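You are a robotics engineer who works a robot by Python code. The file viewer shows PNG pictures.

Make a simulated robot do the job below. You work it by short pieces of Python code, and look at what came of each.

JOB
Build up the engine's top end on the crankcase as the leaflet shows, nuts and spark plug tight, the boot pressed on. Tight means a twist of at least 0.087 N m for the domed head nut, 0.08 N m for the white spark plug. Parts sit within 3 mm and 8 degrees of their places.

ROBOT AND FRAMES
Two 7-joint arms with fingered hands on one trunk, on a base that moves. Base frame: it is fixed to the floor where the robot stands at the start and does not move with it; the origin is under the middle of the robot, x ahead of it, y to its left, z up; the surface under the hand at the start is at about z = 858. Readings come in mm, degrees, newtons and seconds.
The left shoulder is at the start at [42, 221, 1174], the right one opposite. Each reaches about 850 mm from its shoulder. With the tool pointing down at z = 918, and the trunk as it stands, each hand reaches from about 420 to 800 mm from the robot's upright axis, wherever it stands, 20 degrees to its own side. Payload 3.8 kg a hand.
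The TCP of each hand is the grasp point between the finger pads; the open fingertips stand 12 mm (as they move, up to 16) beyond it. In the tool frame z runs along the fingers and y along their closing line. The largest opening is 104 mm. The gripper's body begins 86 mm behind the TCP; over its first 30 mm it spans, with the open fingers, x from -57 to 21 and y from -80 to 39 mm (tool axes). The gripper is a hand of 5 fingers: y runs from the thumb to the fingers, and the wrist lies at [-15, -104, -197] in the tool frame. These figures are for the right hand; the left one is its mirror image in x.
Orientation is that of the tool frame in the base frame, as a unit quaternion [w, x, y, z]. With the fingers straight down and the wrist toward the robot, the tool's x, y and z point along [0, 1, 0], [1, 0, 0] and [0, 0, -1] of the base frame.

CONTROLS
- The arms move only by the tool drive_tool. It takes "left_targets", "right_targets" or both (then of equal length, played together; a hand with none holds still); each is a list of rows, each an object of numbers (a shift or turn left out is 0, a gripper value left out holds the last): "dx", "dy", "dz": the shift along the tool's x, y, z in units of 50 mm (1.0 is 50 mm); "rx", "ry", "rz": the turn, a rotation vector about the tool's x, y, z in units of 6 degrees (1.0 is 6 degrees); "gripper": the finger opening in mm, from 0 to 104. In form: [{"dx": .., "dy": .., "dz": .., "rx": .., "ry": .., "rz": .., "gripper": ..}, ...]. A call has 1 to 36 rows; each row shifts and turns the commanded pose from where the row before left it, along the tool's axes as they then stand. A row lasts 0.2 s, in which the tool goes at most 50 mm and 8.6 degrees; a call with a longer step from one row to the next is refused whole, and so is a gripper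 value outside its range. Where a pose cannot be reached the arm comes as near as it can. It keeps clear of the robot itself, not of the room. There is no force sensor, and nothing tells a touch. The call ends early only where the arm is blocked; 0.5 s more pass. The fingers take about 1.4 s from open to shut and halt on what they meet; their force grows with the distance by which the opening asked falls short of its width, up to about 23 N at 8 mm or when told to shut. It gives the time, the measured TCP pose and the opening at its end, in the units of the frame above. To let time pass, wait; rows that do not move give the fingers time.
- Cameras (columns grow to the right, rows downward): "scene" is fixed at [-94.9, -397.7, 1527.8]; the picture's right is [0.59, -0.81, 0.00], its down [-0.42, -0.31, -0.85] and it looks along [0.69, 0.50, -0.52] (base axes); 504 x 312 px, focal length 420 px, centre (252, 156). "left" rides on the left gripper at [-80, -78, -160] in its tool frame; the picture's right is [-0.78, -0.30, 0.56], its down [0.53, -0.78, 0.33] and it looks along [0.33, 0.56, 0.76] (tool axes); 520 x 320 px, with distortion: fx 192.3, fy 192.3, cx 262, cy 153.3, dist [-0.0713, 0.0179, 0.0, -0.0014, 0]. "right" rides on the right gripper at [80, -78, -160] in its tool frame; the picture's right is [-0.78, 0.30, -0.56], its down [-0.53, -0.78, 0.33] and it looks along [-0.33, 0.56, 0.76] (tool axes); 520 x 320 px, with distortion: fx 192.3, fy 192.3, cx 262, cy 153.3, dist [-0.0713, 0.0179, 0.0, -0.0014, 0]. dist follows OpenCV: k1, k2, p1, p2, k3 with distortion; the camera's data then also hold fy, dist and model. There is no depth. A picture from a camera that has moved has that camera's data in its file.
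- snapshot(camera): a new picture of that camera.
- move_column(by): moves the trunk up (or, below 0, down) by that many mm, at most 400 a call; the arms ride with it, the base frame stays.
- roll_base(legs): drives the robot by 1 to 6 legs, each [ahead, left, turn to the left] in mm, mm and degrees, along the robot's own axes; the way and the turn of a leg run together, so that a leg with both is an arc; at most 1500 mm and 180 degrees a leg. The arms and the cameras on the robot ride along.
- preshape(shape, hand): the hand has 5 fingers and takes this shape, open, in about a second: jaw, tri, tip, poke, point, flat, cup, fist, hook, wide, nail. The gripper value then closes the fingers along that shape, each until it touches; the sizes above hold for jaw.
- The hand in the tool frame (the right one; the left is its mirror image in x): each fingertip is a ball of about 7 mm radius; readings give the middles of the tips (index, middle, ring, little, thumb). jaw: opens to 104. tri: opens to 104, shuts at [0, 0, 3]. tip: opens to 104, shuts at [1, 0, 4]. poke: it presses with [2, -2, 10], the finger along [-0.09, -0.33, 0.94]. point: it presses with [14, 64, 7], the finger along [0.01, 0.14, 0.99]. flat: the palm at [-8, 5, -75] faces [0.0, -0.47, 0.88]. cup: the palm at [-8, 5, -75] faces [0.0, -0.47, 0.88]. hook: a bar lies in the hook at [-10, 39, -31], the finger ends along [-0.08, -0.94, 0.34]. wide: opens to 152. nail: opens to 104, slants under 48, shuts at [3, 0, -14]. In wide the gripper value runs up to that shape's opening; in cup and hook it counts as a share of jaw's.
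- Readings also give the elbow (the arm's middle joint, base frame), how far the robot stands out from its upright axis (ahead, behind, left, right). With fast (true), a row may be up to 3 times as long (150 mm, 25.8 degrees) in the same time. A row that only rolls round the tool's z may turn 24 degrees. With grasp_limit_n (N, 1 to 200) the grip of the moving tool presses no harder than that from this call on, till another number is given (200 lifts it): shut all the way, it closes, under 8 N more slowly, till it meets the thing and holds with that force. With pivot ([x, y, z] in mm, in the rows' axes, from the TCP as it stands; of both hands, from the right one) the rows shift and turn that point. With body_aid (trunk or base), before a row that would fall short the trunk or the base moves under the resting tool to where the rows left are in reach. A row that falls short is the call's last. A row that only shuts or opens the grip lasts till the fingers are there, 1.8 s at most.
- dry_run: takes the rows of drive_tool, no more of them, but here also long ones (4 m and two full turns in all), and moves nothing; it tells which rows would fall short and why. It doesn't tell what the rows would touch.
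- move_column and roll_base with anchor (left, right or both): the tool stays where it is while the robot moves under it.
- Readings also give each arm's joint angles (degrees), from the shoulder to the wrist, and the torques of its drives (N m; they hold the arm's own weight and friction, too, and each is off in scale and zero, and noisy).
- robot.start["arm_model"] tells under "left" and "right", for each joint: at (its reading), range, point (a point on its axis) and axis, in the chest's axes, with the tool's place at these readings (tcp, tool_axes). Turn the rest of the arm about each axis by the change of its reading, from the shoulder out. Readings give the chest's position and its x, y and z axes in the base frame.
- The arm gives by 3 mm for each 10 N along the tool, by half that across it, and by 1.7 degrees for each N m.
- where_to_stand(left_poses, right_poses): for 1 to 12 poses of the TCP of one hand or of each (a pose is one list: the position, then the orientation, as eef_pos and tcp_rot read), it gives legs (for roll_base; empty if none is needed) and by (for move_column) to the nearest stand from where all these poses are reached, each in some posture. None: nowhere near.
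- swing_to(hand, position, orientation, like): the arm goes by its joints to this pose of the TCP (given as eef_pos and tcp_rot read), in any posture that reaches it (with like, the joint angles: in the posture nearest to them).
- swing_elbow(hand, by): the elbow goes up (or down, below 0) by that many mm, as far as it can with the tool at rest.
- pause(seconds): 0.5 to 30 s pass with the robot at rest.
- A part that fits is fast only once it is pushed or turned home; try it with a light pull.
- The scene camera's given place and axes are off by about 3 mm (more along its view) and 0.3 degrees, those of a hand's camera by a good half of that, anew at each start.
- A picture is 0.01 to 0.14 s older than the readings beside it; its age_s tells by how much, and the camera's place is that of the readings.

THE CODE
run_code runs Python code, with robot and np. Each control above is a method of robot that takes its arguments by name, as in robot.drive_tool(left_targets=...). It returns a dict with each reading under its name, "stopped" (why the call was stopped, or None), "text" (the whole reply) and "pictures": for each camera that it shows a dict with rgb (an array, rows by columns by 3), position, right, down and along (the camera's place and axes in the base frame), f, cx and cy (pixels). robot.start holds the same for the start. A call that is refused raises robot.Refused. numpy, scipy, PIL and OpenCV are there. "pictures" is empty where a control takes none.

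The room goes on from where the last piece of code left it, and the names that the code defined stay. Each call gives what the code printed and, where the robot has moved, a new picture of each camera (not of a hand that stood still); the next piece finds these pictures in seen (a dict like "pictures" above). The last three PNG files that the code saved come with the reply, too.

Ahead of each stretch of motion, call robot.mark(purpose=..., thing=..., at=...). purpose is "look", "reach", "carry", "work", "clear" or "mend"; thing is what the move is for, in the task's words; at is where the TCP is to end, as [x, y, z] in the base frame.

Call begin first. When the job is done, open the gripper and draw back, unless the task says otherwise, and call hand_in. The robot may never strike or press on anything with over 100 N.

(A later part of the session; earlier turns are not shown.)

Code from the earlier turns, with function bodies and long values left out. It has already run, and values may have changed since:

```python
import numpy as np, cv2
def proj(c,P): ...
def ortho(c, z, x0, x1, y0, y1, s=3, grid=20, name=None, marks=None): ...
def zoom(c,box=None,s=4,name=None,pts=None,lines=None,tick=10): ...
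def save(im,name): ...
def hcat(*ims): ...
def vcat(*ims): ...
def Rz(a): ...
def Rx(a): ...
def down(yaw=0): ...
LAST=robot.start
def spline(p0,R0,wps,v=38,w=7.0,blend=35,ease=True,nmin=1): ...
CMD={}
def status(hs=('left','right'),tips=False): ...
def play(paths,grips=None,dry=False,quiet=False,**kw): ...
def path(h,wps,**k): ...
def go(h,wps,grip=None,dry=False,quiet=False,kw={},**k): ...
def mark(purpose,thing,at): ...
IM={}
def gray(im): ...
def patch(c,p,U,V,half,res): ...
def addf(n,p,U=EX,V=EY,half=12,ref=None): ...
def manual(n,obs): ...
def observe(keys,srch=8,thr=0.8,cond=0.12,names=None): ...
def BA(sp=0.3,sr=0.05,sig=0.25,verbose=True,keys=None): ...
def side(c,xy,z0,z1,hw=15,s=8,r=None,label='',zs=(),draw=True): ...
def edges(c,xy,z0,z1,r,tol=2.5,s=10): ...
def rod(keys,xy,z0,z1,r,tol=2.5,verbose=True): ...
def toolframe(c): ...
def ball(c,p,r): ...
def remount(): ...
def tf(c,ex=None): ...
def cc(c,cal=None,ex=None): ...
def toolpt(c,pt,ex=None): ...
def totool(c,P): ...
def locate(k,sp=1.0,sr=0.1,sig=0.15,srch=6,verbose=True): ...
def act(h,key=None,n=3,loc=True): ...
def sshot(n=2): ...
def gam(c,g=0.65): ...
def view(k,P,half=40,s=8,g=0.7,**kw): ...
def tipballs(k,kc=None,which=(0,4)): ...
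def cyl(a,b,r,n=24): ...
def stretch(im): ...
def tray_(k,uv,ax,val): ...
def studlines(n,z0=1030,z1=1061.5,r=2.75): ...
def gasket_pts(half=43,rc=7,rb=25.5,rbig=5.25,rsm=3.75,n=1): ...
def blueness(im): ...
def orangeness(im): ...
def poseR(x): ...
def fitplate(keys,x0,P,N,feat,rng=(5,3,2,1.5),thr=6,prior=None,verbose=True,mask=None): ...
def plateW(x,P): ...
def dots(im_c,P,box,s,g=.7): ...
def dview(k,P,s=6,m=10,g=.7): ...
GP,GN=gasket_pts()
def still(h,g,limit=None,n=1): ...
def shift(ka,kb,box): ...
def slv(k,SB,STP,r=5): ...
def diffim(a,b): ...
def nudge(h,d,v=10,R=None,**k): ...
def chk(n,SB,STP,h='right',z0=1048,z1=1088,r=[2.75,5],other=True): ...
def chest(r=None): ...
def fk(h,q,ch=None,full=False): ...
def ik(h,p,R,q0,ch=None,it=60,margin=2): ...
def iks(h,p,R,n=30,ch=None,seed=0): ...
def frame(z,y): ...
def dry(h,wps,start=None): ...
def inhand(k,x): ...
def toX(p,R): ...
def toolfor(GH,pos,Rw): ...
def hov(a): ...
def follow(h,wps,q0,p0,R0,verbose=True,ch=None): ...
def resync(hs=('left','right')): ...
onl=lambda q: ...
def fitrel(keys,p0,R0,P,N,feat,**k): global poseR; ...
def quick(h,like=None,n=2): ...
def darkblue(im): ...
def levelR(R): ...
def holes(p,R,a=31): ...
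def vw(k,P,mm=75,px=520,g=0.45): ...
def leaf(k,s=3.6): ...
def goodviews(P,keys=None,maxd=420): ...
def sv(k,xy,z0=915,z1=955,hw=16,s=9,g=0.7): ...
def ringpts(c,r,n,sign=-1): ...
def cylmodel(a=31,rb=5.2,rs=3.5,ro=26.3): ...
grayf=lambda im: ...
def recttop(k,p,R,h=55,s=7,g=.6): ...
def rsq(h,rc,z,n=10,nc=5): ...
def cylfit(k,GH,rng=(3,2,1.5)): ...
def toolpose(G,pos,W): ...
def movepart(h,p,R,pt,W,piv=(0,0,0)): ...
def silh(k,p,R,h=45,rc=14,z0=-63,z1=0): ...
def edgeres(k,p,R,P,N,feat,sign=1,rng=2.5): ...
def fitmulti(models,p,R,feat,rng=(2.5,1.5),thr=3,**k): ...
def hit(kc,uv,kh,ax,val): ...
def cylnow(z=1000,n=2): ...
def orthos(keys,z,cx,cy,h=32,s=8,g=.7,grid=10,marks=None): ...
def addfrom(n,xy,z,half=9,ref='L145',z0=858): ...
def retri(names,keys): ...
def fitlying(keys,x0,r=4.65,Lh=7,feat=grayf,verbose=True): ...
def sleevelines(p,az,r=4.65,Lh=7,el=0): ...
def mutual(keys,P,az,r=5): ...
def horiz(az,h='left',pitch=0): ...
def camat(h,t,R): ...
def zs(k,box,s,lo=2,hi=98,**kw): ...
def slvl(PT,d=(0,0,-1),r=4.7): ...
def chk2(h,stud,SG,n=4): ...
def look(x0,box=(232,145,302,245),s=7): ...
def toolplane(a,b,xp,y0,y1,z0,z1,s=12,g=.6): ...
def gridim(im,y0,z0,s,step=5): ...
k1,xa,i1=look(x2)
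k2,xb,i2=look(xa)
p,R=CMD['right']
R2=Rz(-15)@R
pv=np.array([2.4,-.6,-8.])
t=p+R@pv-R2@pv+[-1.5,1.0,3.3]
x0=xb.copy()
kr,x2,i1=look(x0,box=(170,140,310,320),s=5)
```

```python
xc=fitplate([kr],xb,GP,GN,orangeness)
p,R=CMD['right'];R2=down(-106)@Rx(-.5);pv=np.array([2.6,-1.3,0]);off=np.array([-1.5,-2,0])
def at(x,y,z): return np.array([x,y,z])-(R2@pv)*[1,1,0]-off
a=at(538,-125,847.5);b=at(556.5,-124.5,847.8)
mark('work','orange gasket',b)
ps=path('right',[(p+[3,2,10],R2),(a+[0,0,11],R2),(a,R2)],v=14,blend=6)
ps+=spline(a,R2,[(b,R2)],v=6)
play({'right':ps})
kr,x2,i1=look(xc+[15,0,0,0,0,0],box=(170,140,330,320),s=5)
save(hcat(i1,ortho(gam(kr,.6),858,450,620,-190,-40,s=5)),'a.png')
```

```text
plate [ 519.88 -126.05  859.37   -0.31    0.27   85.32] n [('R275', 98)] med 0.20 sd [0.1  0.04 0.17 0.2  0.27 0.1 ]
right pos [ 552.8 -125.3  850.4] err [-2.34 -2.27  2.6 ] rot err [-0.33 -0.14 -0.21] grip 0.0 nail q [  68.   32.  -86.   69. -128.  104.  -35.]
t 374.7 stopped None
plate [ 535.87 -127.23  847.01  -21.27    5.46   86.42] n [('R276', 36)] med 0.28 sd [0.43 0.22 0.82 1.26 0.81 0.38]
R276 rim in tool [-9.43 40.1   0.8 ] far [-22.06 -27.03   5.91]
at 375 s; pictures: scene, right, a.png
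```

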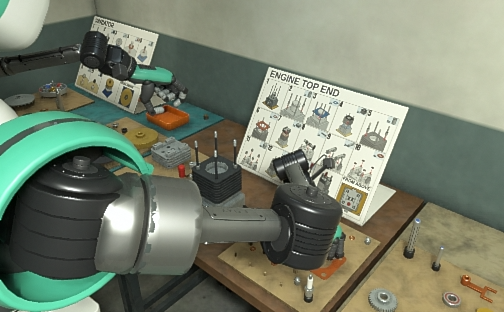

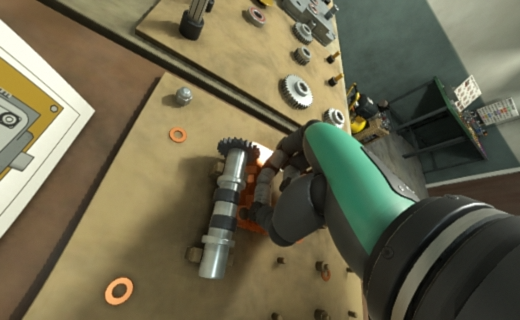

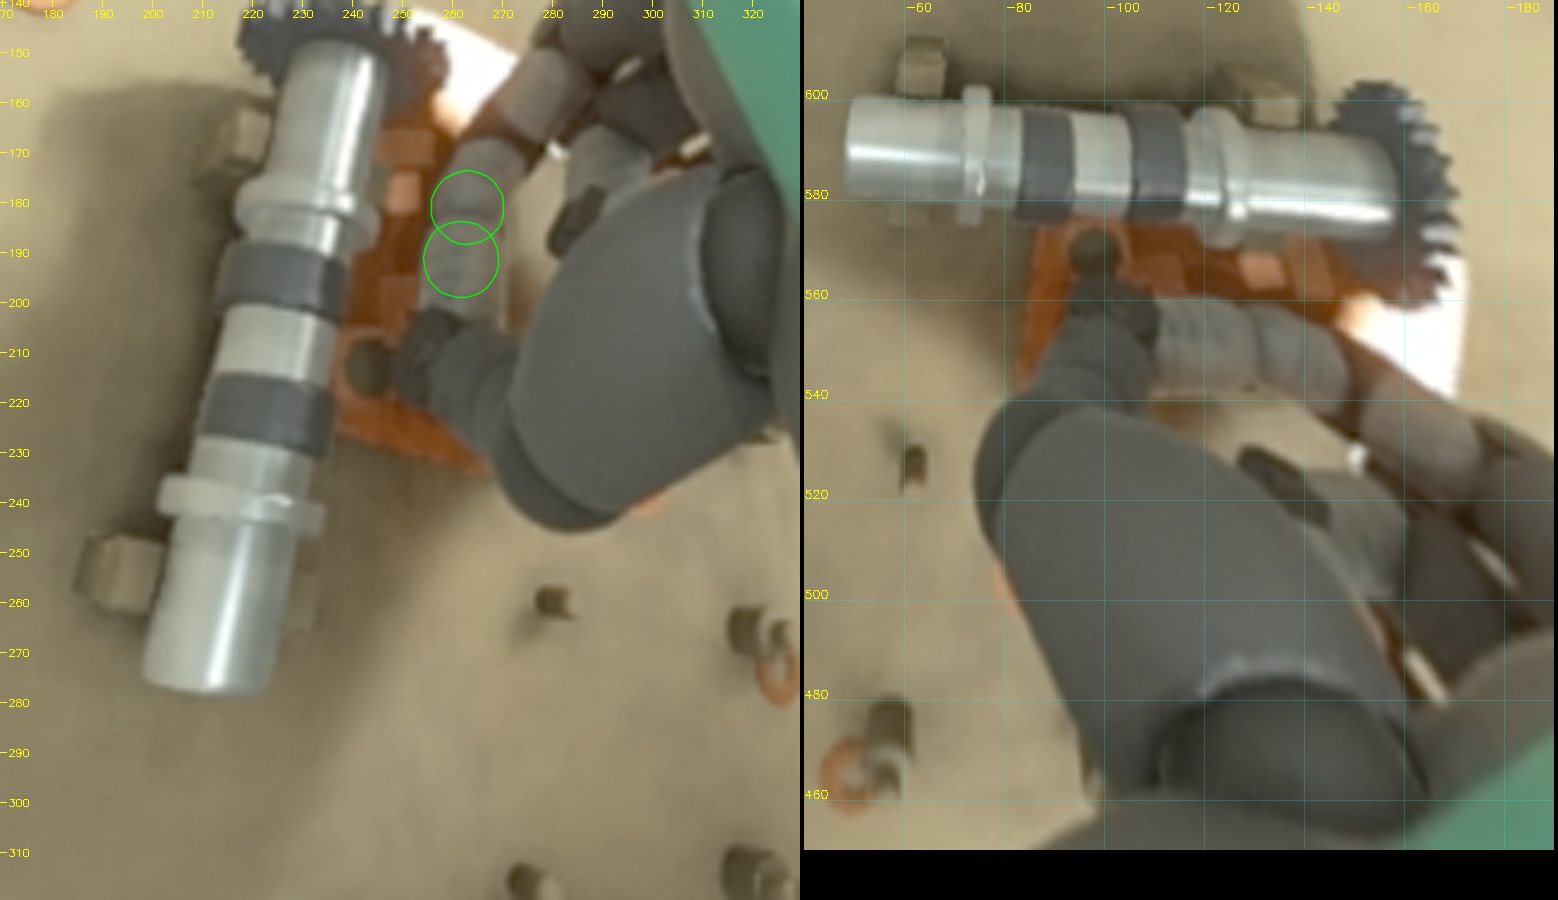

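```python
x0=np.array([536.5,-127,859.2,0,0,84.5])
def maskc(k,u):
    im=cc(k)['rgb'];o=cv2.dilate((orangeness(cv2.GaussianBlur(im,(0,0),.7))>35).astype(np.uint8),np.ones((3,3),np.uint8));return o[np.clip(u[:,1].round().astype(int),0,319),np.clip(u[:,0].round().astype(int),0,519)]>0
x2=fitplate([kr],x0,GP,GN,orangeness,prior=[5,5,.3,.2,.2,5])
p,R=CMD['right'];R2=down(x2[5]-180)@Rx(-.5);pv=np.array([2.6,-.6,0])
rim=plateW(x2,[[34.25,0,0]])[0];t=at(rim[0],rim[1],860);print(rim,t)
mark('reach','orange gasket',t)
ps=path('right',[(p+[-2,1,13],None),(t+[0,0,2],R2),(t,R2)],v=14,blend=6)
play({'right':ps},{'right':[None,23]})
kr=quick('right');x2=fitplate([kr],x2,GP,GN,orangeness,prior=[5,5,.5,.2,.2,5])
print('rim in tool',totool(kr,plateW(x2,[[34.25,0,0]])[0]))
save(hcat(dview(kr,plateW(x2,GP),s=6,m=25,g=.6),ortho(gam(kr,.6),858,470,620,-190,-40,s=5)),'a.png')
```

```text
plate [ 535.55 -124.9   859.17   -0.08   -0.04   83.16] n [('R276', 24)] med 0.23 sd [0.22 0.19 0.29 0.22 0.2  0.35]
[539.63 -90.9  859.2 ] [538.47 -89.18 860.  ]
right pos [537.4 -90.9 861.2] err [-1.07 -1.72  1.2 ] rot err [-0.31 -0.13 -0.15] grip 22.0 nail q [  68.   34.  -88.   80. -130.  106.  -36.]
t 376.1 stopped None
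plate [ 536.02 -123.73  859.93    0.26   -0.03   82.49] n [('R277', 64)] med 0.22 sd [0.18 0.27 0.47 0.38 0.18 0.21]
rim in tool [ 2.93 -1.51  1.24]
at 376 s; pictures: scene, right, a.png
```

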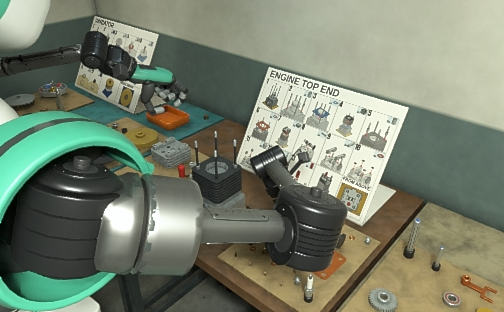

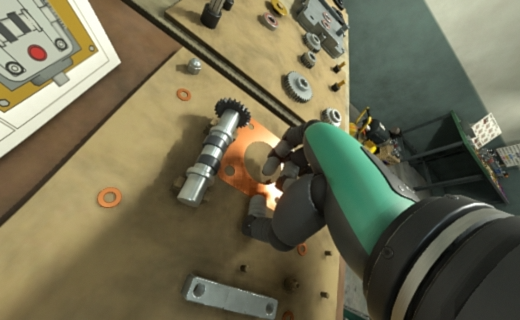

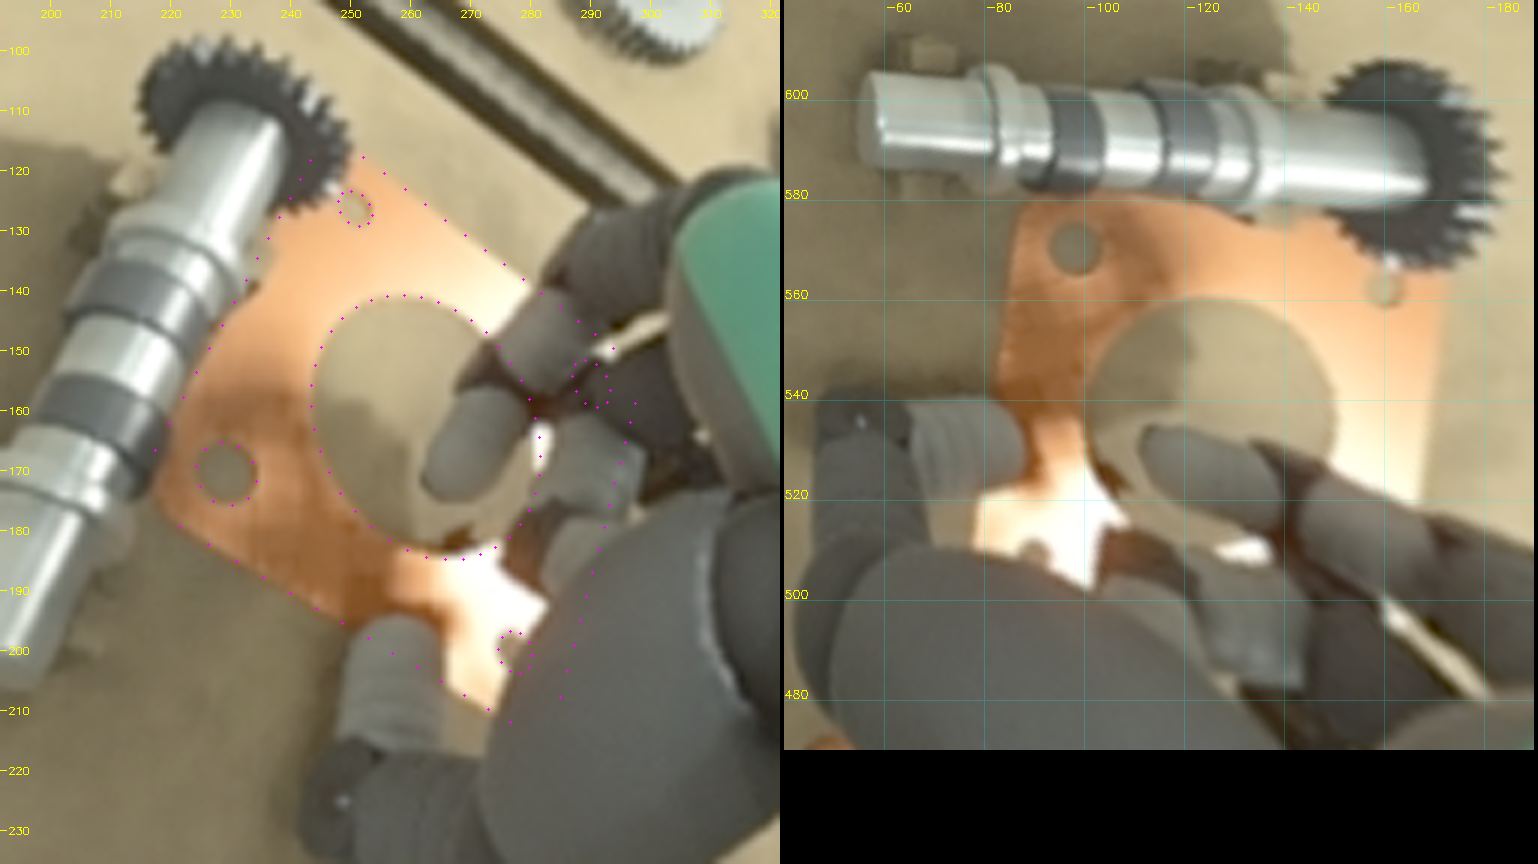

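```python
p,R=CMD['right'];R2=down(-97.4)@Rx(-.5);q=p+R@np.array([.6,-1.9,0])
t=np.array([q[0],q[1],844.8]);mark('reach','orange gasket',t)
play({'right':[(np.array([q[0],q[1],z]),R2) for z in(856,851,847,844.8)]})
def look2(x0,prior=None,s=6):
    k=quick('right',n=3);x=fitplate([k],x0,GP,GN,orangeness,prior=prior)
    print(k,'rim in tool',totool(k,plateW(x,[[34.25,0,0]])[0]),'far',totool(k,plateW(x,[[-43,0,0]])[0]),'tips',LAST['right_fingertips'][0],LAST['right_fingertips'][4])
    return k,x,dview(k,plateW(x,GP),s=s,m=25,g=.6)
kr,x2,i1=look2(x2,[5,5,.5,.2,.2,5]);save(i1,'a.png')
```

```text
right pos [539.9 -90.2 851.2] err [ 0.6  -2.83  6.4 ] rot err [-0.32 -0.24 -0.05] grip 23.8 nail q [  68.   32.  -89.   77. -130.  105.  -35.]
t 377.4 stopped None
plate [ 537.26 -124.82  860.32    0.35    0.22   82.51] n [('R278', 67)] med 0.27 sd [0.19 0.25 0.4  0.21 0.22 0.18]
R278 rim in tool [ 1.97  0.54 -8.97] far [ 1.98 77.79 -8.16] tips [2.9, 19.4, -13.3] [2.5, -18.9, -14.9]
at 377 s; pictures: scene, right, a.png
```

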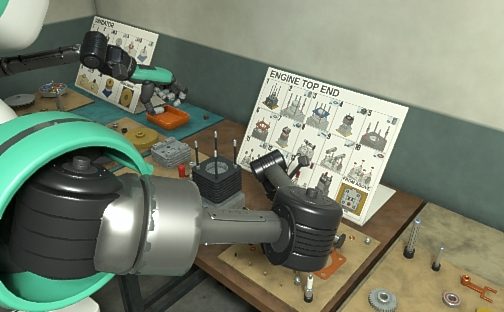

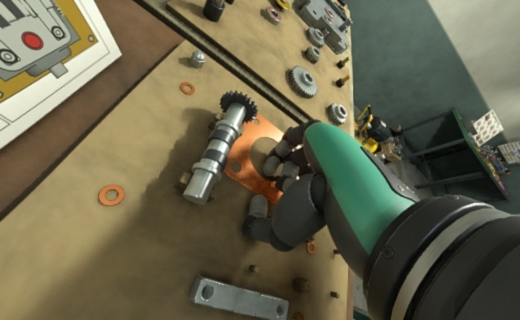

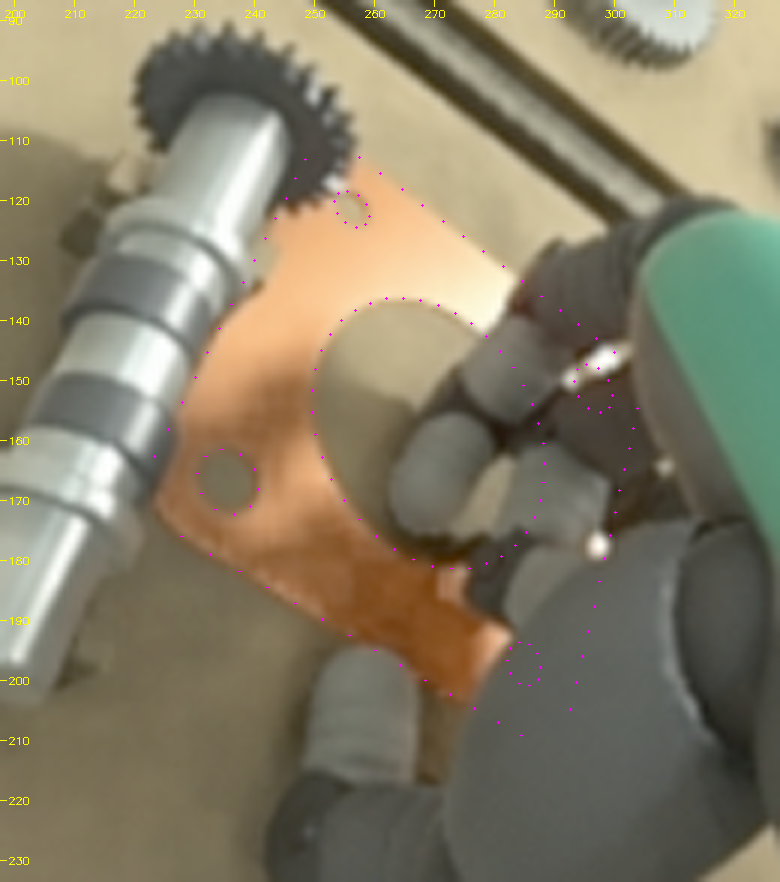

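```python
still('right',0,5,3)
p,R=CMD['right'];p0=p+[0,0,4.6];pv=np.array([2,78,-7.]);E=p0+R@pv;yd=R[:,1]*[1,1,0];xd=R[:,0]*[1,1,0]
def tl(phi,drag,side=0):
    Q=R@Rx(phi);return (E+yd*drag+xd*side-Q@pv,Q)
ps=[(p0,R),tl(2.2,0,-.4),tl(5.6,0,-1),tl(9,0,-1.5),tl(9.2,7,-2),tl(8.6,15,-2)]
print([np.round(a-p,1) for a,b in ps])
mark('carry','orange gasket',ps[-1][0])
play({'right':ps})
x0=x2.copy();x0[:3]+=yd*15-xd*2+[0,0,6];x0[4]=-8.5
kr,x3,i1=look2(x0);kr_,x4,i2=look2(x2);save(hcat(i1,i2),'a.png')
```

```text
right pos [539.9 -90.4 850.7] err [ 0.6  -3.03  5.9 ] rot err [-0.32 -0.24 -0.05] grip 15.4 nail q [  67.   32.  -89.   77. -130.  105.  -35.]
t 378.5 stopped None
   tips [2.8, 14.0, -15.6] [-8.7, -3.9, -50.0] [1.8, -15.5, -16.0]
[array([0. , 0. , 4.6]), array([-0.4,  0.3,  7.6]), array([-0.9,  0.5, 12.2]), array([-1.5,  0.4, 16.9]), array([-2.9, -6.5, 17.2]), array([ -3.9, -14.3,  16.3])]
right pos [ 534.7 -104.5  862.3] err [-0.72 -2.79  1.16] rot err [-0.28  0.09 -0.06] grip 0.0 nail q [  67.   41.  -85.   84. -126.  100.  -37.]
t 380.2 stopped None
plate [ 534.8  -138.28  866.42    6.13   -2.6    81.36] n [('R279', 21)] med 0.33 sd [0.38 0.34 0.71 1.27 0.76 0.39]
R279 rim in tool [ 5.38 -1.49 -5.49] far [  3.52  75.42 -12.48] tips [4.1, 5.9, -12.7] [1.8, -6.4, -13.6]
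plate [ 536.87 -124.63  860.05   -2.07   -0.91   83.32] n [('R280', 64)] med 0.30 sd [0.25 0.19 0.51 0.6  0.55 0.16]
R280 rim in tool [  4.24 -14.21   3.68] far [ 5.46 62.48 -5.55] tips [4.1, 5.9, -12.7] [1.8, -6.4, -13.6]
at 380 s; pictures: scene, right, a.png
```

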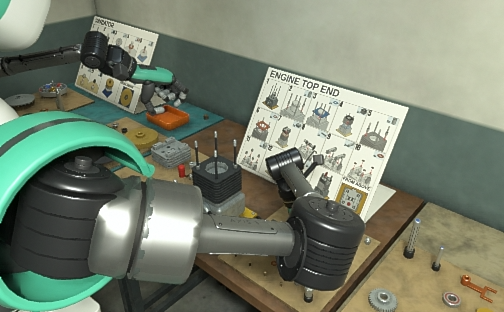

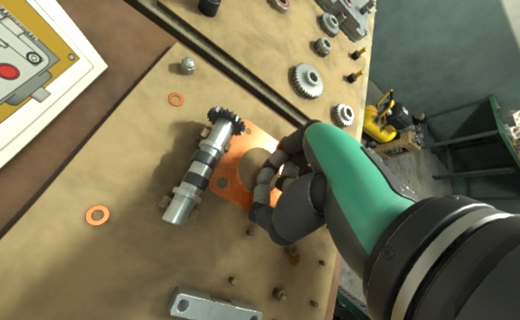

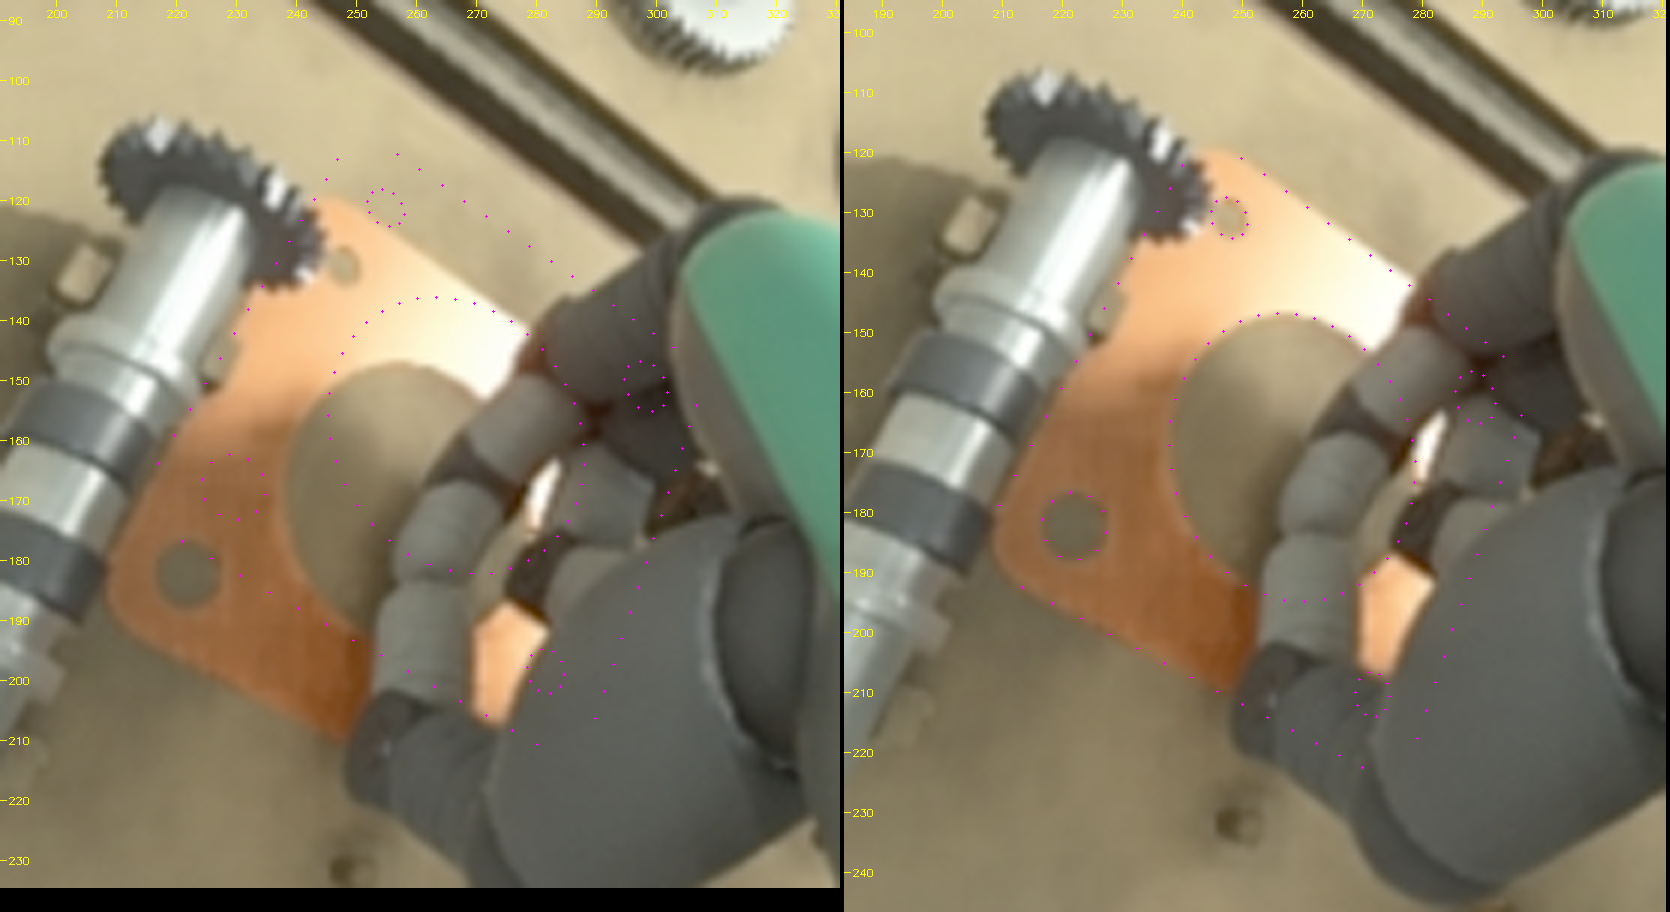

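```python
status()
def flow(a,b,box,srch=6,up=8):
    A=cv2.resize(np.log(gray(IM[a]['rgb'])+8),None,fx=up,fy=up,interpolation=cv2.INTER_CUBIC);B=cv2.resize(np.log(gray(IM[b]['rgb'])+8),None,fx=up,fy=up,interpolation=cv2.INTER_CUBIC)
    x0,y0,x1,y1=[v*up for v in box];m=cv2.matchTemplate(B[y0-srch*up:y1+srch*up,x0-srch*up:x1+srch*up],A[y0:y1,x0:x1],cv2.TM_CCOEFF_NORMED)
    j,i=np.unravel_index(m.argmax(),m.shape);return np.array([i/up-srch,j/up-srch]),m.max()
def yz(k,P,d):
    c=cc(k);u=proj(c,toolpt(IM[k],P));J=np.array([proj(c,toolpt(IM[k],np.array(P)+e))-u for e in np.eye(3)[1:]]).T;return np.linalg.solve(J,d)
B={'thumb knuckle':((241,211,258,234),(2,-42,-18)),'thumb link':((248,204,268,216),(2,-28,-18)),'index DIP':((264,154,284,168),(3,28,-18)),'index tip':((259,166,276,183),(3,13,-14))}
for a,b in(('R264','R265'),('R265','R266'),('R266','R267'),('R267','R268'),('R272','R273'),('R273','R274'),('R260','R261'),('R261','R262'),('R265','R257'),('R265','R258')):
    print(a,b,' | '.join('%s %s %.2f'%(n,np.round(yz(a,P,flow(a,b,bx)[0]),1),flow(a,b,bx)[1]) for n,(bx,P) in B.items()))
```

```text
left pos [ 544.8  313.9 1085.6] err [-0.2 -1.1  0.6] rot err [-0.34 -0.38 -0.08] grip 24.1 nail q [ 64.  64. -59. 123.  56. -59.  36.]
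right pos [ 534.7 -104.5  862.3] err [-0.72 -2.79  1.16] rot err [-0.28  0.09 -0.06] grip 0.0 nail q [  67.   41.  -85.   84. -126.  100.  -37.]
t 380.2 stopped None
R264 R265 thumb knuckle [ 3.  -1.1] 0.98 | thumb link [ 3.3 -0.3] 0.95 | index DIP [-3.3  1.9] 0.95 | index tip [-3.4  0.7] 0.80
R265 R266 thumb knuckle [1.  0.2] 0.98 | thumb link [1.  0.4] 0.98 | index DIP [-0.3 -0.3] 0.91 | index tip [-0.1  0.2] 0.94
R266 R267 thumb knuckle [0.  0.4] 0.97 | thumb link [0.  0.4] 0.98 | index DIP [-1.1  0.2] 0.87 | index tip [-0.1  1.7] 0.74
R267 R268 thumb knuckle [-0. -0.] 0.97 | thumb link [-0.1  0.1] 0.99 | index DIP [-1.   0.4] 0.96 | index tip [-1.2  0.9] 0.94
R272 R273 thumb knuckle [ 3.1 -1. ] 0.98 | thumb link [ 3.4 -0.2] 0.97 | index DIP [-3.9  1.8] 0.96 | index tip [-4.4  0.6] 0.74
R273 R274 thumb knuckle [ 0.8 -0.1] 0.97 | thumb link [1.1 0.4] 0.99 | index DIP [-1.  -0.4] 0.83 | index tip [0.7 1.4] 0.79
R260 R261 thumb knuckle [ 3.6 -0.5] 0.96 | thumb link [4.  0.5] 0.96 | index DIP [-2.6  2. ] 0.95 | index tip [-1.4  2.3] 0.82
R261 R262 thumb knuckle [0.4 0.7] 0.98 | thumb link [0.4 0.2] 0.99 | index DIP [0.3 0.3] 0.82 | index tip [0.8 0.6] 0.93
R265 R257 thumb knuckle [-1.7  0.9] 0.96 | thumb link [-1.7  0.6] 0.98 | index DIP [ 2.3 -0.7] 0.92 | index tip [2.7 0.7] 0.82
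R265 R258 thumb knuckle [ 4.3 -0.4] 0.91 | thumb link [ 4.6 -0.1] 0.96 | index DIP [-4.4  1.4] 0.95 | index tip [-4.6  1.6] 0.91
at 380 s; pictures: none, as the robot has not moved
```

```python
R2=down(-97.4)@Rx(-.5);q=np.array([539.3,-87.4,0])+R2@np.array([-.5,.8,0])
t=np.array([q[0],q[1],844.8]);mark('mend','orange gasket',t)
ps=path('right',[(np.array([q[0],q[1],861]),R2)],v=10,w=5,ease=False,nmin=2)+[(np.array([q[0],q[1],z]),R2) for z in(856,851,847,844.8)]
play({'right':ps},{'right':[23]})
kr,x2,i1=look2(x2,[5,5,.5,.2,.2,5]);save(i1,'a.png')
```

```text
right pos [538.6 -92.3 850.6] err [-0.1  -4.17  5.8 ] rot err [-0.09 -0.26 -0.05] grip 23.7 nail q [  68.   33.  -89.   78. -130.  105.  -35.]
t 381.6 stopped None
plate [ 537.37 -125.12  860.54    0.47   -0.06   83.49] n [('R281', 62)] med 0.24 sd [0.19 0.25 0.4  0.22 0.23 0.19]
R281 rim in tool [ 2.55 -1.46 -9.97] far [ 4.1  75.77 -9.13] tips [3.1, 19.5, -13.9] [2.8, -19.5, -16.2]
at 382 s; pictures: scene, right, a.png
```

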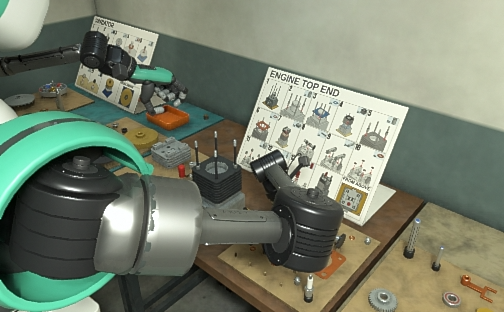

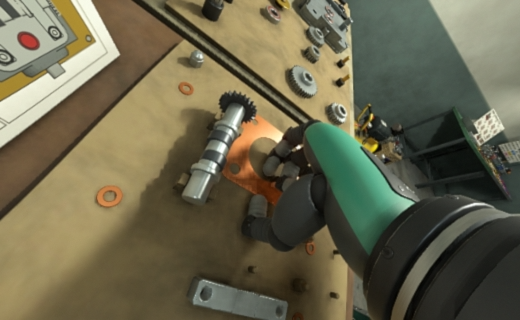

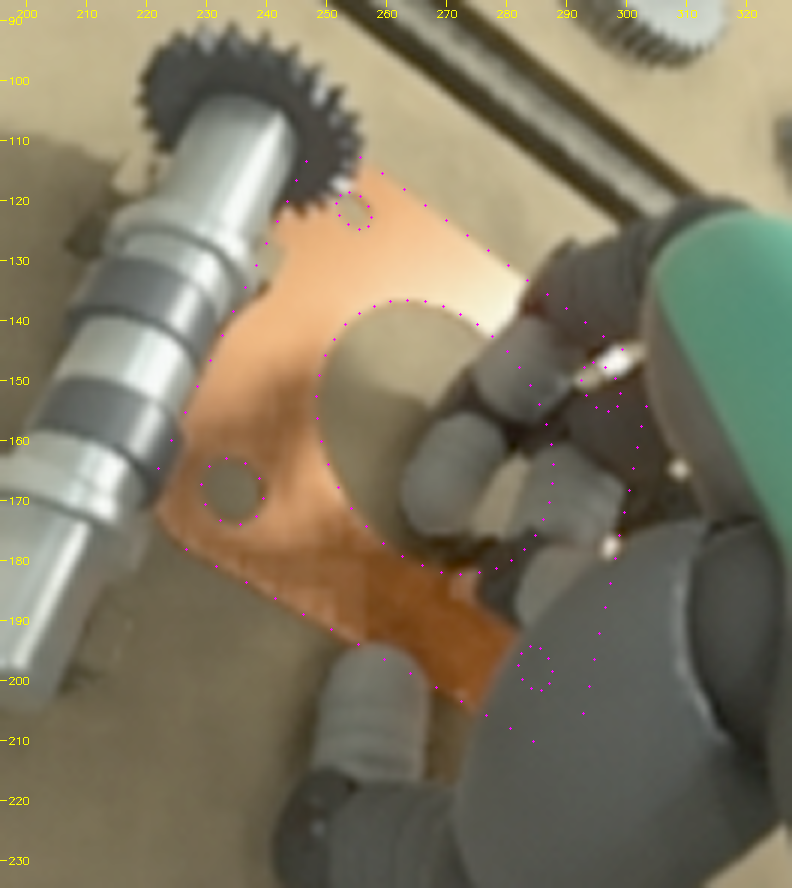

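```python
still('right',0,5,1);still('right',0,10,1)
p,R=CMD['right'];yd=R[:,1]*[1,1,0];xd=R[:,0]*[1,1,0]
ps=[(p+[0,0,z]+yd*d+xd*s_,R@Rx(a)) for z,d,s_,a in((3,0,0,0),(6,0,0,0),(10,0,-.3,0),(14.2,.5,-.6,.5),(15.2,8,-1,1),(14.5,14,-1,1))]
mark('carry','orange gasket',ps[-1][0])
play({'right':ps},grasp_limit_n=6)
x0=x2.copy();x0[:3]+=yd*14-xd*1+[0,0,4];x0[4]=-6
kr,x3,i1=look2(x0);x4=fitplate([kr],x2,GP,GN,orangeness);save(hcat(i1,dview(kr,plateW(x4,GP),s=6,m=25,g=.6)),'a.png')
```

```text
right pos [538.6 -92.  850.6] err [-0.1  -3.87  5.8 ] rot err [-0.31 -0.13 -0.17] grip 17.0 nail q [  68.   33.  -89.   77. -130.  105.  -35.]
t 382.3 stopped None
   tips [3.1, 13.8, -13.7] [-8.0, -3.6, -47.2] [2.7, -14.4, -15.8]
right pos [538.7 -92.  850.3] err [-0.   -3.87  5.5 ] rot err [-0.31 -0.13 -0.17] grip 14.9 nail q [  68.   32.  -89.   77. -130.  105.  -35.]
t 383.0 stopped None
   tips [3.2, 14.1, -15.1] [-8.2, -3.8, -51.4] [2.7, -14.4, -15.8]
right pos [ 534.9 -103.8  860.8] err [-1.01 -1.92  1.5 ] rot err [-0.17 -0.19 -0.17] grip 0.1 nail q [  68.   36.  -88.   81. -129.  105.  -36.]
t 384.7 stopped None
plate [ 528.52 -144.56  849.61    9.07   11.73   78.83] n [('R282', 31)] med 0.42 sd [0.31 0.41 0.62 1.29 1.02 0.52]
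R282 rim in tool [-0.06  7.85 18.01] far [-2.22 83.37  1.91] tips [3.7, 5.3, -12.9] [3.5, -7.4, -13.0]
plate [ 536.55 -123.6   861.45    1.84   -0.93   83.62] n [('R282', 57)] med 0.19 sd [0.25 0.31 0.51 0.66 0.42 0.2 ]
at 385 s; pictures: scene, right, a.png
```

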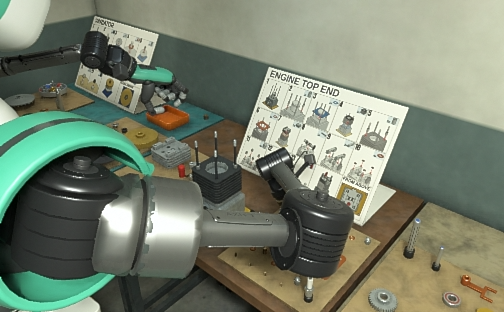

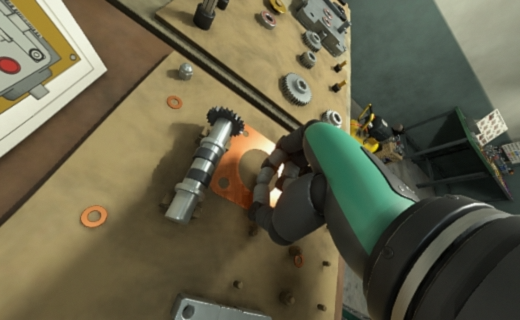

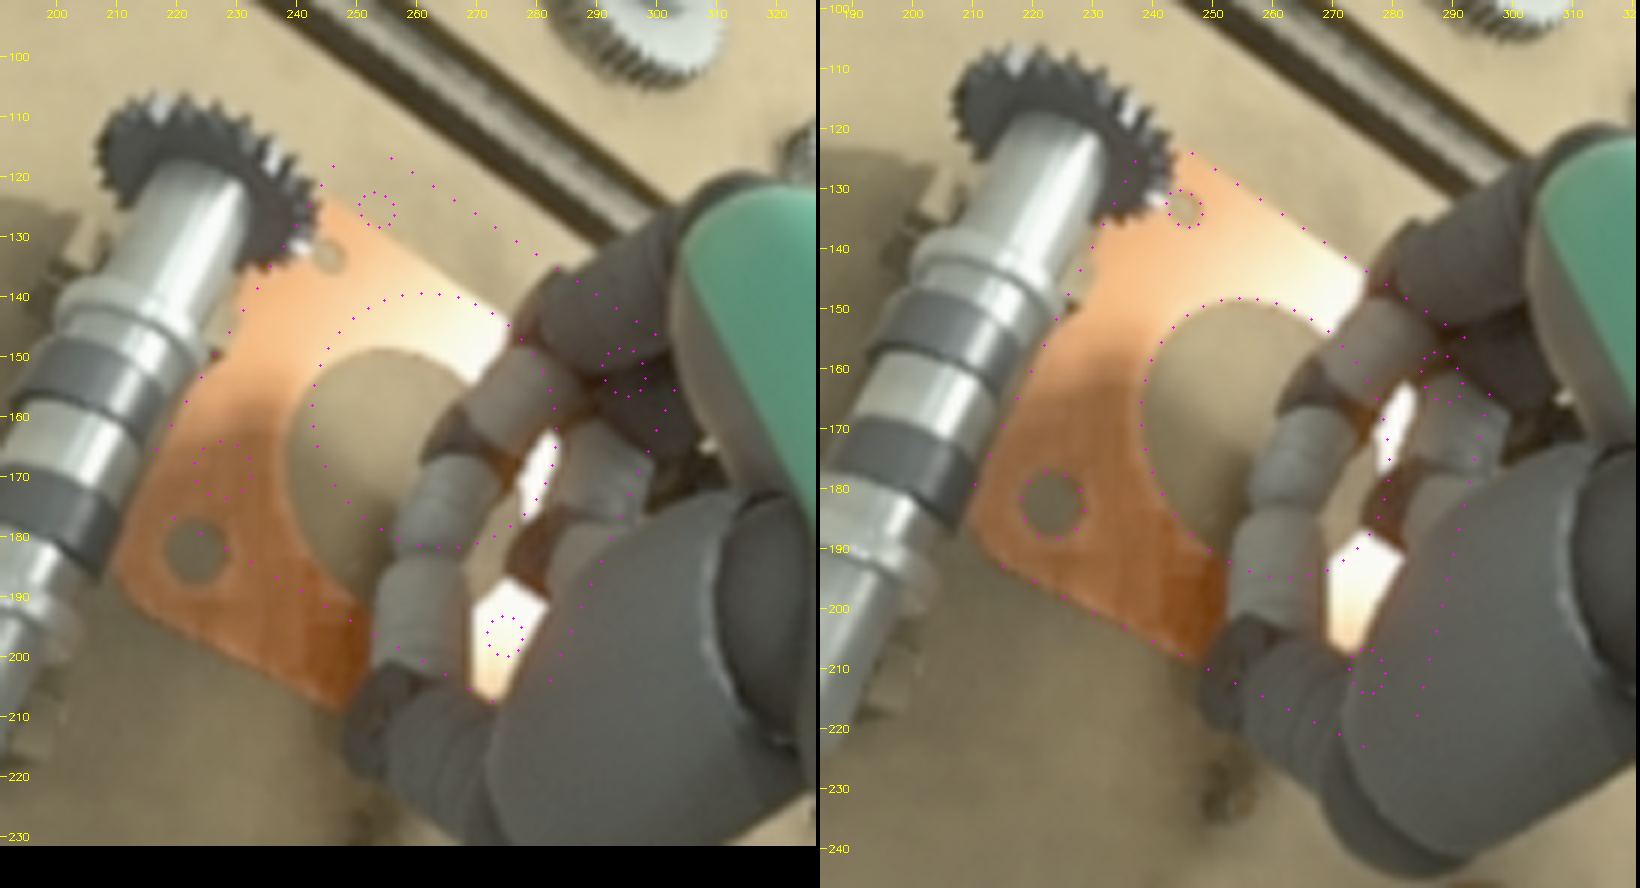

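```python
R2=down(-96.8)@Rx(-.5);q=np.array([538.9,-87.7,0])
t=np.array([q[0],q[1],846.2]);mark('mend','orange gasket',t)
ps=path('right',[(np.array([q[0],q[1],860]),R2)],v=10,w=5,ease=False,nmin=2)+[(np.array([q[0],q[1],z]),R2) for z in(855,851,848,846.2)]
play({'right':ps},{'right':[21]})
kr,x2,i1=look2(x2,[5,5,.5,.2,.2,5]);save(i1,'a.png')
```

```text
right pos [538.1 -88.8 850.8] err [-0.8 -1.1  4.6] rot err [-0.2  -0.25  0.03] grip 21.3 nail q [  68.   33.  -89.   78. -130.  104.  -35.]
t 386.4 stopped None
plate [ 535.8  -122.81  860.72    0.62   -0.11   83.67] n [('R283', 65)] med 0.31 sd [0.17 0.24 0.37 0.24 0.17 0.2 ]
R283 rim in tool [ 1.56 -0.07 -9.98] far [ 2.12 77.17 -8.81] tips [3.2, 16.2, -13.4] [1.8, -17.6, -15.8]
at 386 s; pictures: scene, right, a.png
```

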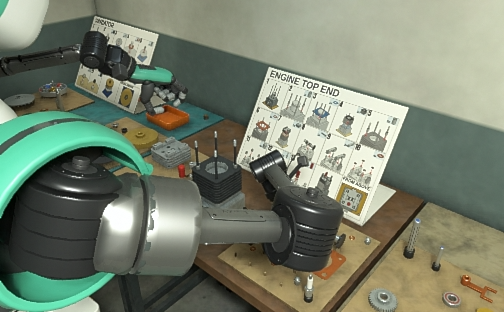

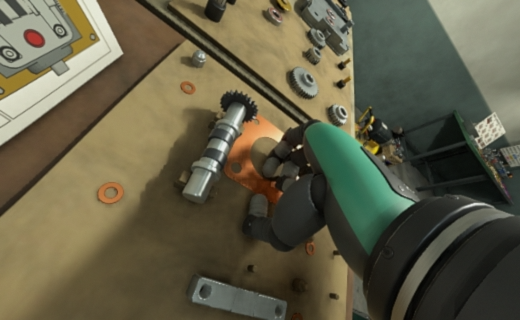

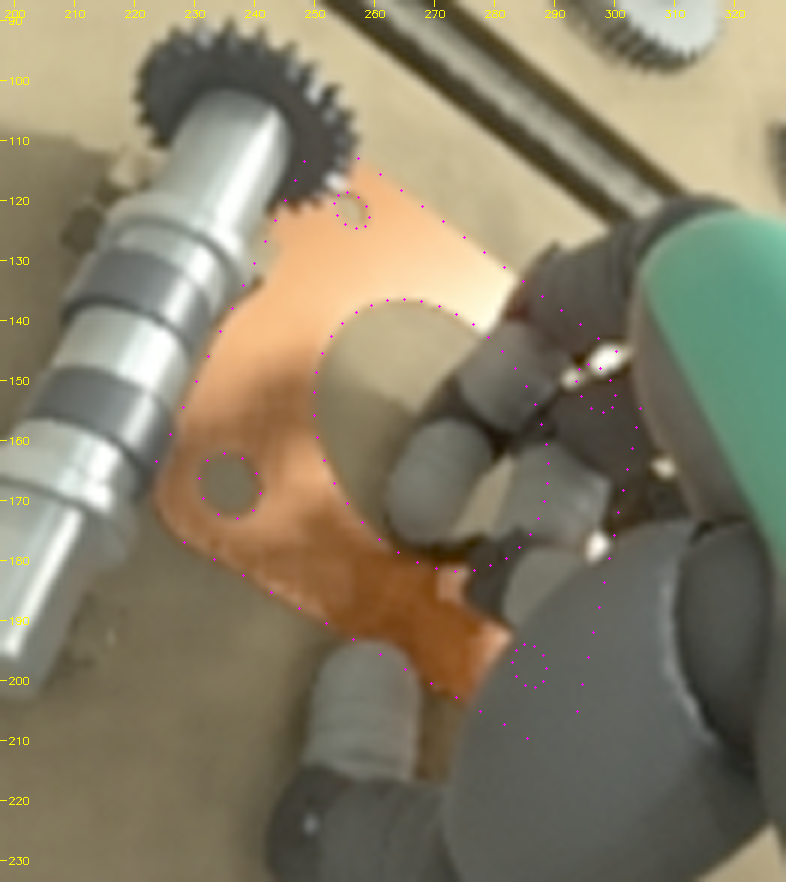

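```python
still('right',0,2,3);ka=quick('right',n=3)
p,R=CMD['right'];mark('carry','orange gasket',p+[0,0,5.5])
play({'right':[(p+[0,0,2.7],R),(p+[0,0,5.5],R)]});kb=quick('right',n=3)
BX={'bighole':((228,159,244,176),(33,3,-8)),'smallhole':((251,116,263,127),(33,65,-8)),'bore far':((252,133,276,144),(2,60,-8)),'washer(fixed)':((98,180,124,206),(100,-55,-8)),'thumb':((248,204,268,216),(2,-28,-18)),'index':((261,154,284,178),(3,20,-15))}
def report(a,b):
    for n,(bx,P) in BX.items():
        d,s_=flow(a,b,bx);c=cc(a);u=proj(c,toolpt(IM[a],P));jz=proj(c,toolpt(IM[a],np.array(P)+[0,0,1.]))-u
        print('%14s'%n,'px',d,'score %.2f'%s_,'as dz %.2f'%(d@jz/(jz@jz)),'as yz',np.round(yz(a,P,d),1))
report(ka,kb)
save(hcat(zoom(gam(ka,.6),(215,105,305,235),s=6),zoom(gam(kb,.6),(215,105,305,235),s=6)),'a.png')
```

```text
right pos [539.5 -92.4 849.5] err [ 0.6 -4.7  3.3] rot err [-0.32 -0.24 -0.08] grip 16.6 nail q [  68.   33.  -89.   78. -130.  104.  -35.]
t 387.5 stopped None
   tips [3.3, 13.2, -14.3] [-9.5, -3.9, -50.3] [1.7, -15.5, -16.2]
right pos [538.9 -91.6 853.1] err [ 0.  -3.9  1.4] rot err [-0.2  -0.13  0.15] grip 12.7 nail q [  68.   33.  -89.   78. -130.  105.  -35.]
t 388.4 stopped None
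       bighole px [-1.25  1.12] score 0.78 as dz 2.92 as yz [-0.6  2.1]
     smallhole px [-1.62  0.88] score 0.99 as dz 2.87 as yz [1.3 4.1]
      bore far px [-1.5   0.88] score 1.00 as dz 2.78 as yz [0.1 2.8]
 washer(fixed) px [ 0.75 -0.75] score 0.95 as dz -2.34 as yz [0.7 0.7]
         thumb px [ 0.25 -4.88] score 0.98 as dz -1.65 as yz [4.7 2.4]
         index px [-2.88  2.62] score 0.78 as dz 5.76 as yz [-1.9  4. ]
at 389 s; pictures: scene, right, a.png
```

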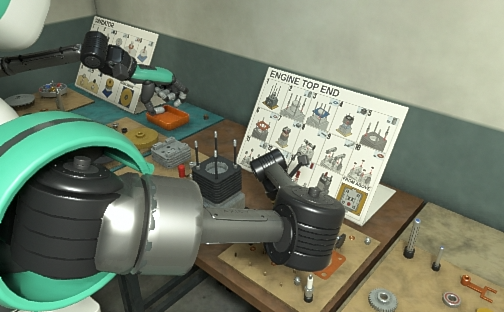

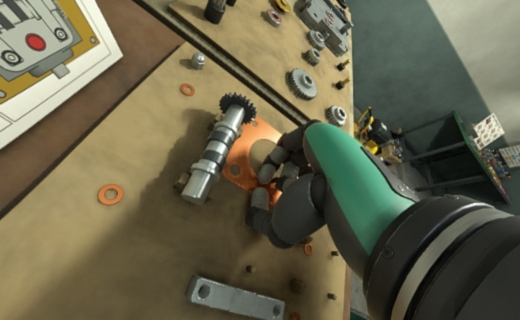

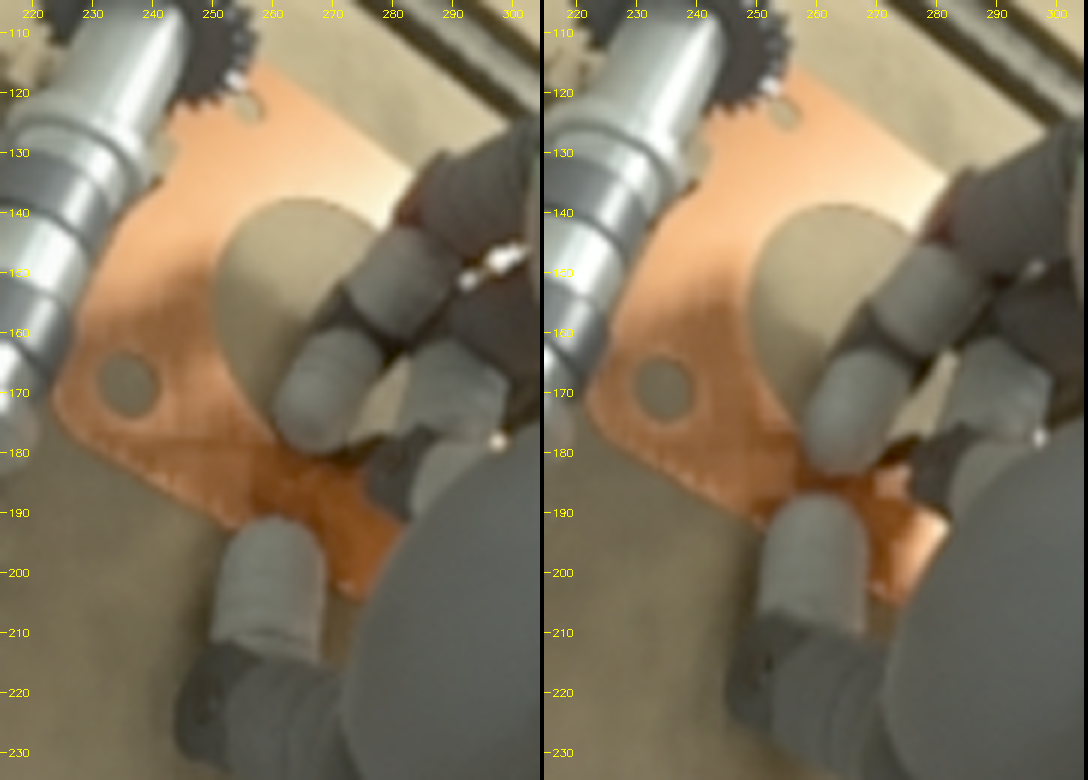

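```python
F2={'near small hole':((224,166,238,181),(33,-4,-8)),'far big hole':((189,232,210,253),(33,-66,-9)),'far small hole':((256,260,272,278),(-29,-66,-9)),'bore far':((226,243,256,256),(2,-60,-9)),'washer fixed':((111,117,139,137),(122,-12,-8)),'nut fixed':((133,76,157,101),(130,20,-14))}
for a,b in(('R264','R265'),('R265','R266'),('R266','R267'),('R267','R268'),('R272','R273'),('R273','R274'),('R260','R261'),('R261','R262')):
    print(a,b)
    for n,(bx,P) in F2.items():
        d,s_=flow(a,b,bx);print('   %16s'%n,d,'%.2f'%s_,'yz',np.round(yz(a,P,d),2))
bx=(215,150,300,240)
save(vcat(hcat(*[zoom(gam(k,.6),bx,s=6) for k in('R264','R265','R266')]),hcat(*[zoom(gam(k,.6),bx,s=6) for k in('R267','R268','R274')])),'a.png')
```

```text
R264 R265
    near small hole [0.62 0.5 ] 0.83 yz [-1.24 -2.37]
       far big hole [ 0.75 -0.12] 0.86 yz [ 0.16 -1.56]
     far small hole [0.38 0.  ] 0.98 yz [ 0.07 -0.53]
           bore far [-0.12 -0.12] 0.99 yz [0.08 0.28]
       washer fixed [0.88 0.62] 0.95 yz [1.12 2.77]
          nut fixed [0.75 0.5 ] 0.99 yz [1.31 1.97]
R265 R266
    near small hole [ 0.   -0.38] 0.87 yz [0.55 0.48]
       far big hole [ 0.   -0.38] 0.88 yz [0.26 0.38]
     far small hole [ 0.   -0.25] 0.99 yz [0.19 0.1 ]
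           bore far [ 0.38 -0.38] 0.99 yz [ 0.32 -0.41]
       washer fixed [-0.25 -0.75] 0.95 yz [-0.37 -1.82]
          nut fixed [-0.12 -0.75] 1.00 yz [-0.4  -1.42]
R266 R267
    near small hole [-1.38  1.25] 0.63 yz [-0.72  2.23]
       far big hole [-1.75  0.75] 0.82 yz [-0.69  3.18]
     far small hole [-1.88  0.38] 0.98 yz [-0.62  2.49]
           bore far [-3.5  0.5] 0.98 yz [-0.75  5.57]
       washer fixed [-1.88  0.62] 0.93 yz [-2.24 -2.41]
          nut fixed [-2.    0.88] 0.99 yz [-2.86 -1.63]
R267 R268
    near small hole [-1.   1.5] 0.87 yz [-1.39  0.87]
       far big hole [-1.88  1.38] 0.81 yz [-1.13  2.82]
     far small hole [-0.5   0.12] 0.75 yz [-0.19  0.66]
           bore far [-1.38  1.25] 0.91 yz [-1.09  1.56]
       washer fixed [0.5  2.62] 0.94 yz [0.82 5.67]
          nut fixed [0.   3.25] 0.99 yz [0.91 5.33]
R272 R273
    near small hole [0.   0.25] 0.86 yz [-0.37 -0.32]
       far big hole [0. 0.] 0.79 yz [-0. -0.]
     far small hole [0.   0.12] 0.99 yz [-0.09 -0.05]
           bore far [-0.25  0.25] 0.98 yz [-0.22  0.27]
       washer fixed [-0.5   0.38] 0.95 yz [-0.58 -0.27]
          nut fixed [-0.38  0.62] 0.99 yz [-0.41  0.45]
R273 R274
    near small hole [-0.62  0.  ] 0.72 yz [0.51 1.74]
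       far big hole [0.38 0.25] 0.74 yz [-0.14 -1.1 ]
     far small hole [ 0.38 -0.75] 0.99 yz [ 0.63 -0.24]
           bore far [ 0.25 -0.5 ] 0.99 yz [ 0.41 -0.12]
       washer fixed [0.25 0.12] 0.98 yz [0.32 0.7 ]
          nut fixed [0.25 0.12] 1.00 yz [0.42 0.59]
R260 R261
    near small hole [ 0.88 -0.62] 0.63 yz [ 0.21 -1.63]
       far big hole [ 2.38 -3.38] 0.58 yz [ 2.57 -1.91]
     far small hole [ 2.5  -2.25] 0.96 yz [ 2.14 -2.65]
           bore far [ 4.75 -2.62] 0.95 yz [ 2.49 -6.4 ]
       washer fixed [ 2.62 -0.88] 0.93 yz [3.14 3.37]
          nut fixed [1.75 0.5 ] 0.97 yz [2.86 3.5 ]
R261 R262
    near small hole [-0.5  -0.25] 0.57 yz [0.77 1.71]
       far big hole [-0.25  0.12] 0.93 yz [-0.11  0.44]
     far small hole [0. 0.] 1.00 yz [-0. -0.]
           bore far [0.38 0.12] 0.99 yz [-0.05 -0.7 ]
       washer fixed [-0.62 -0.88] 0.95 yz [-0.83 -2.75]
          nut fixed [-0.38 -0.88] 0.99 yz [-0.83 -2.01]
at 389 s; pictures: a.png
```

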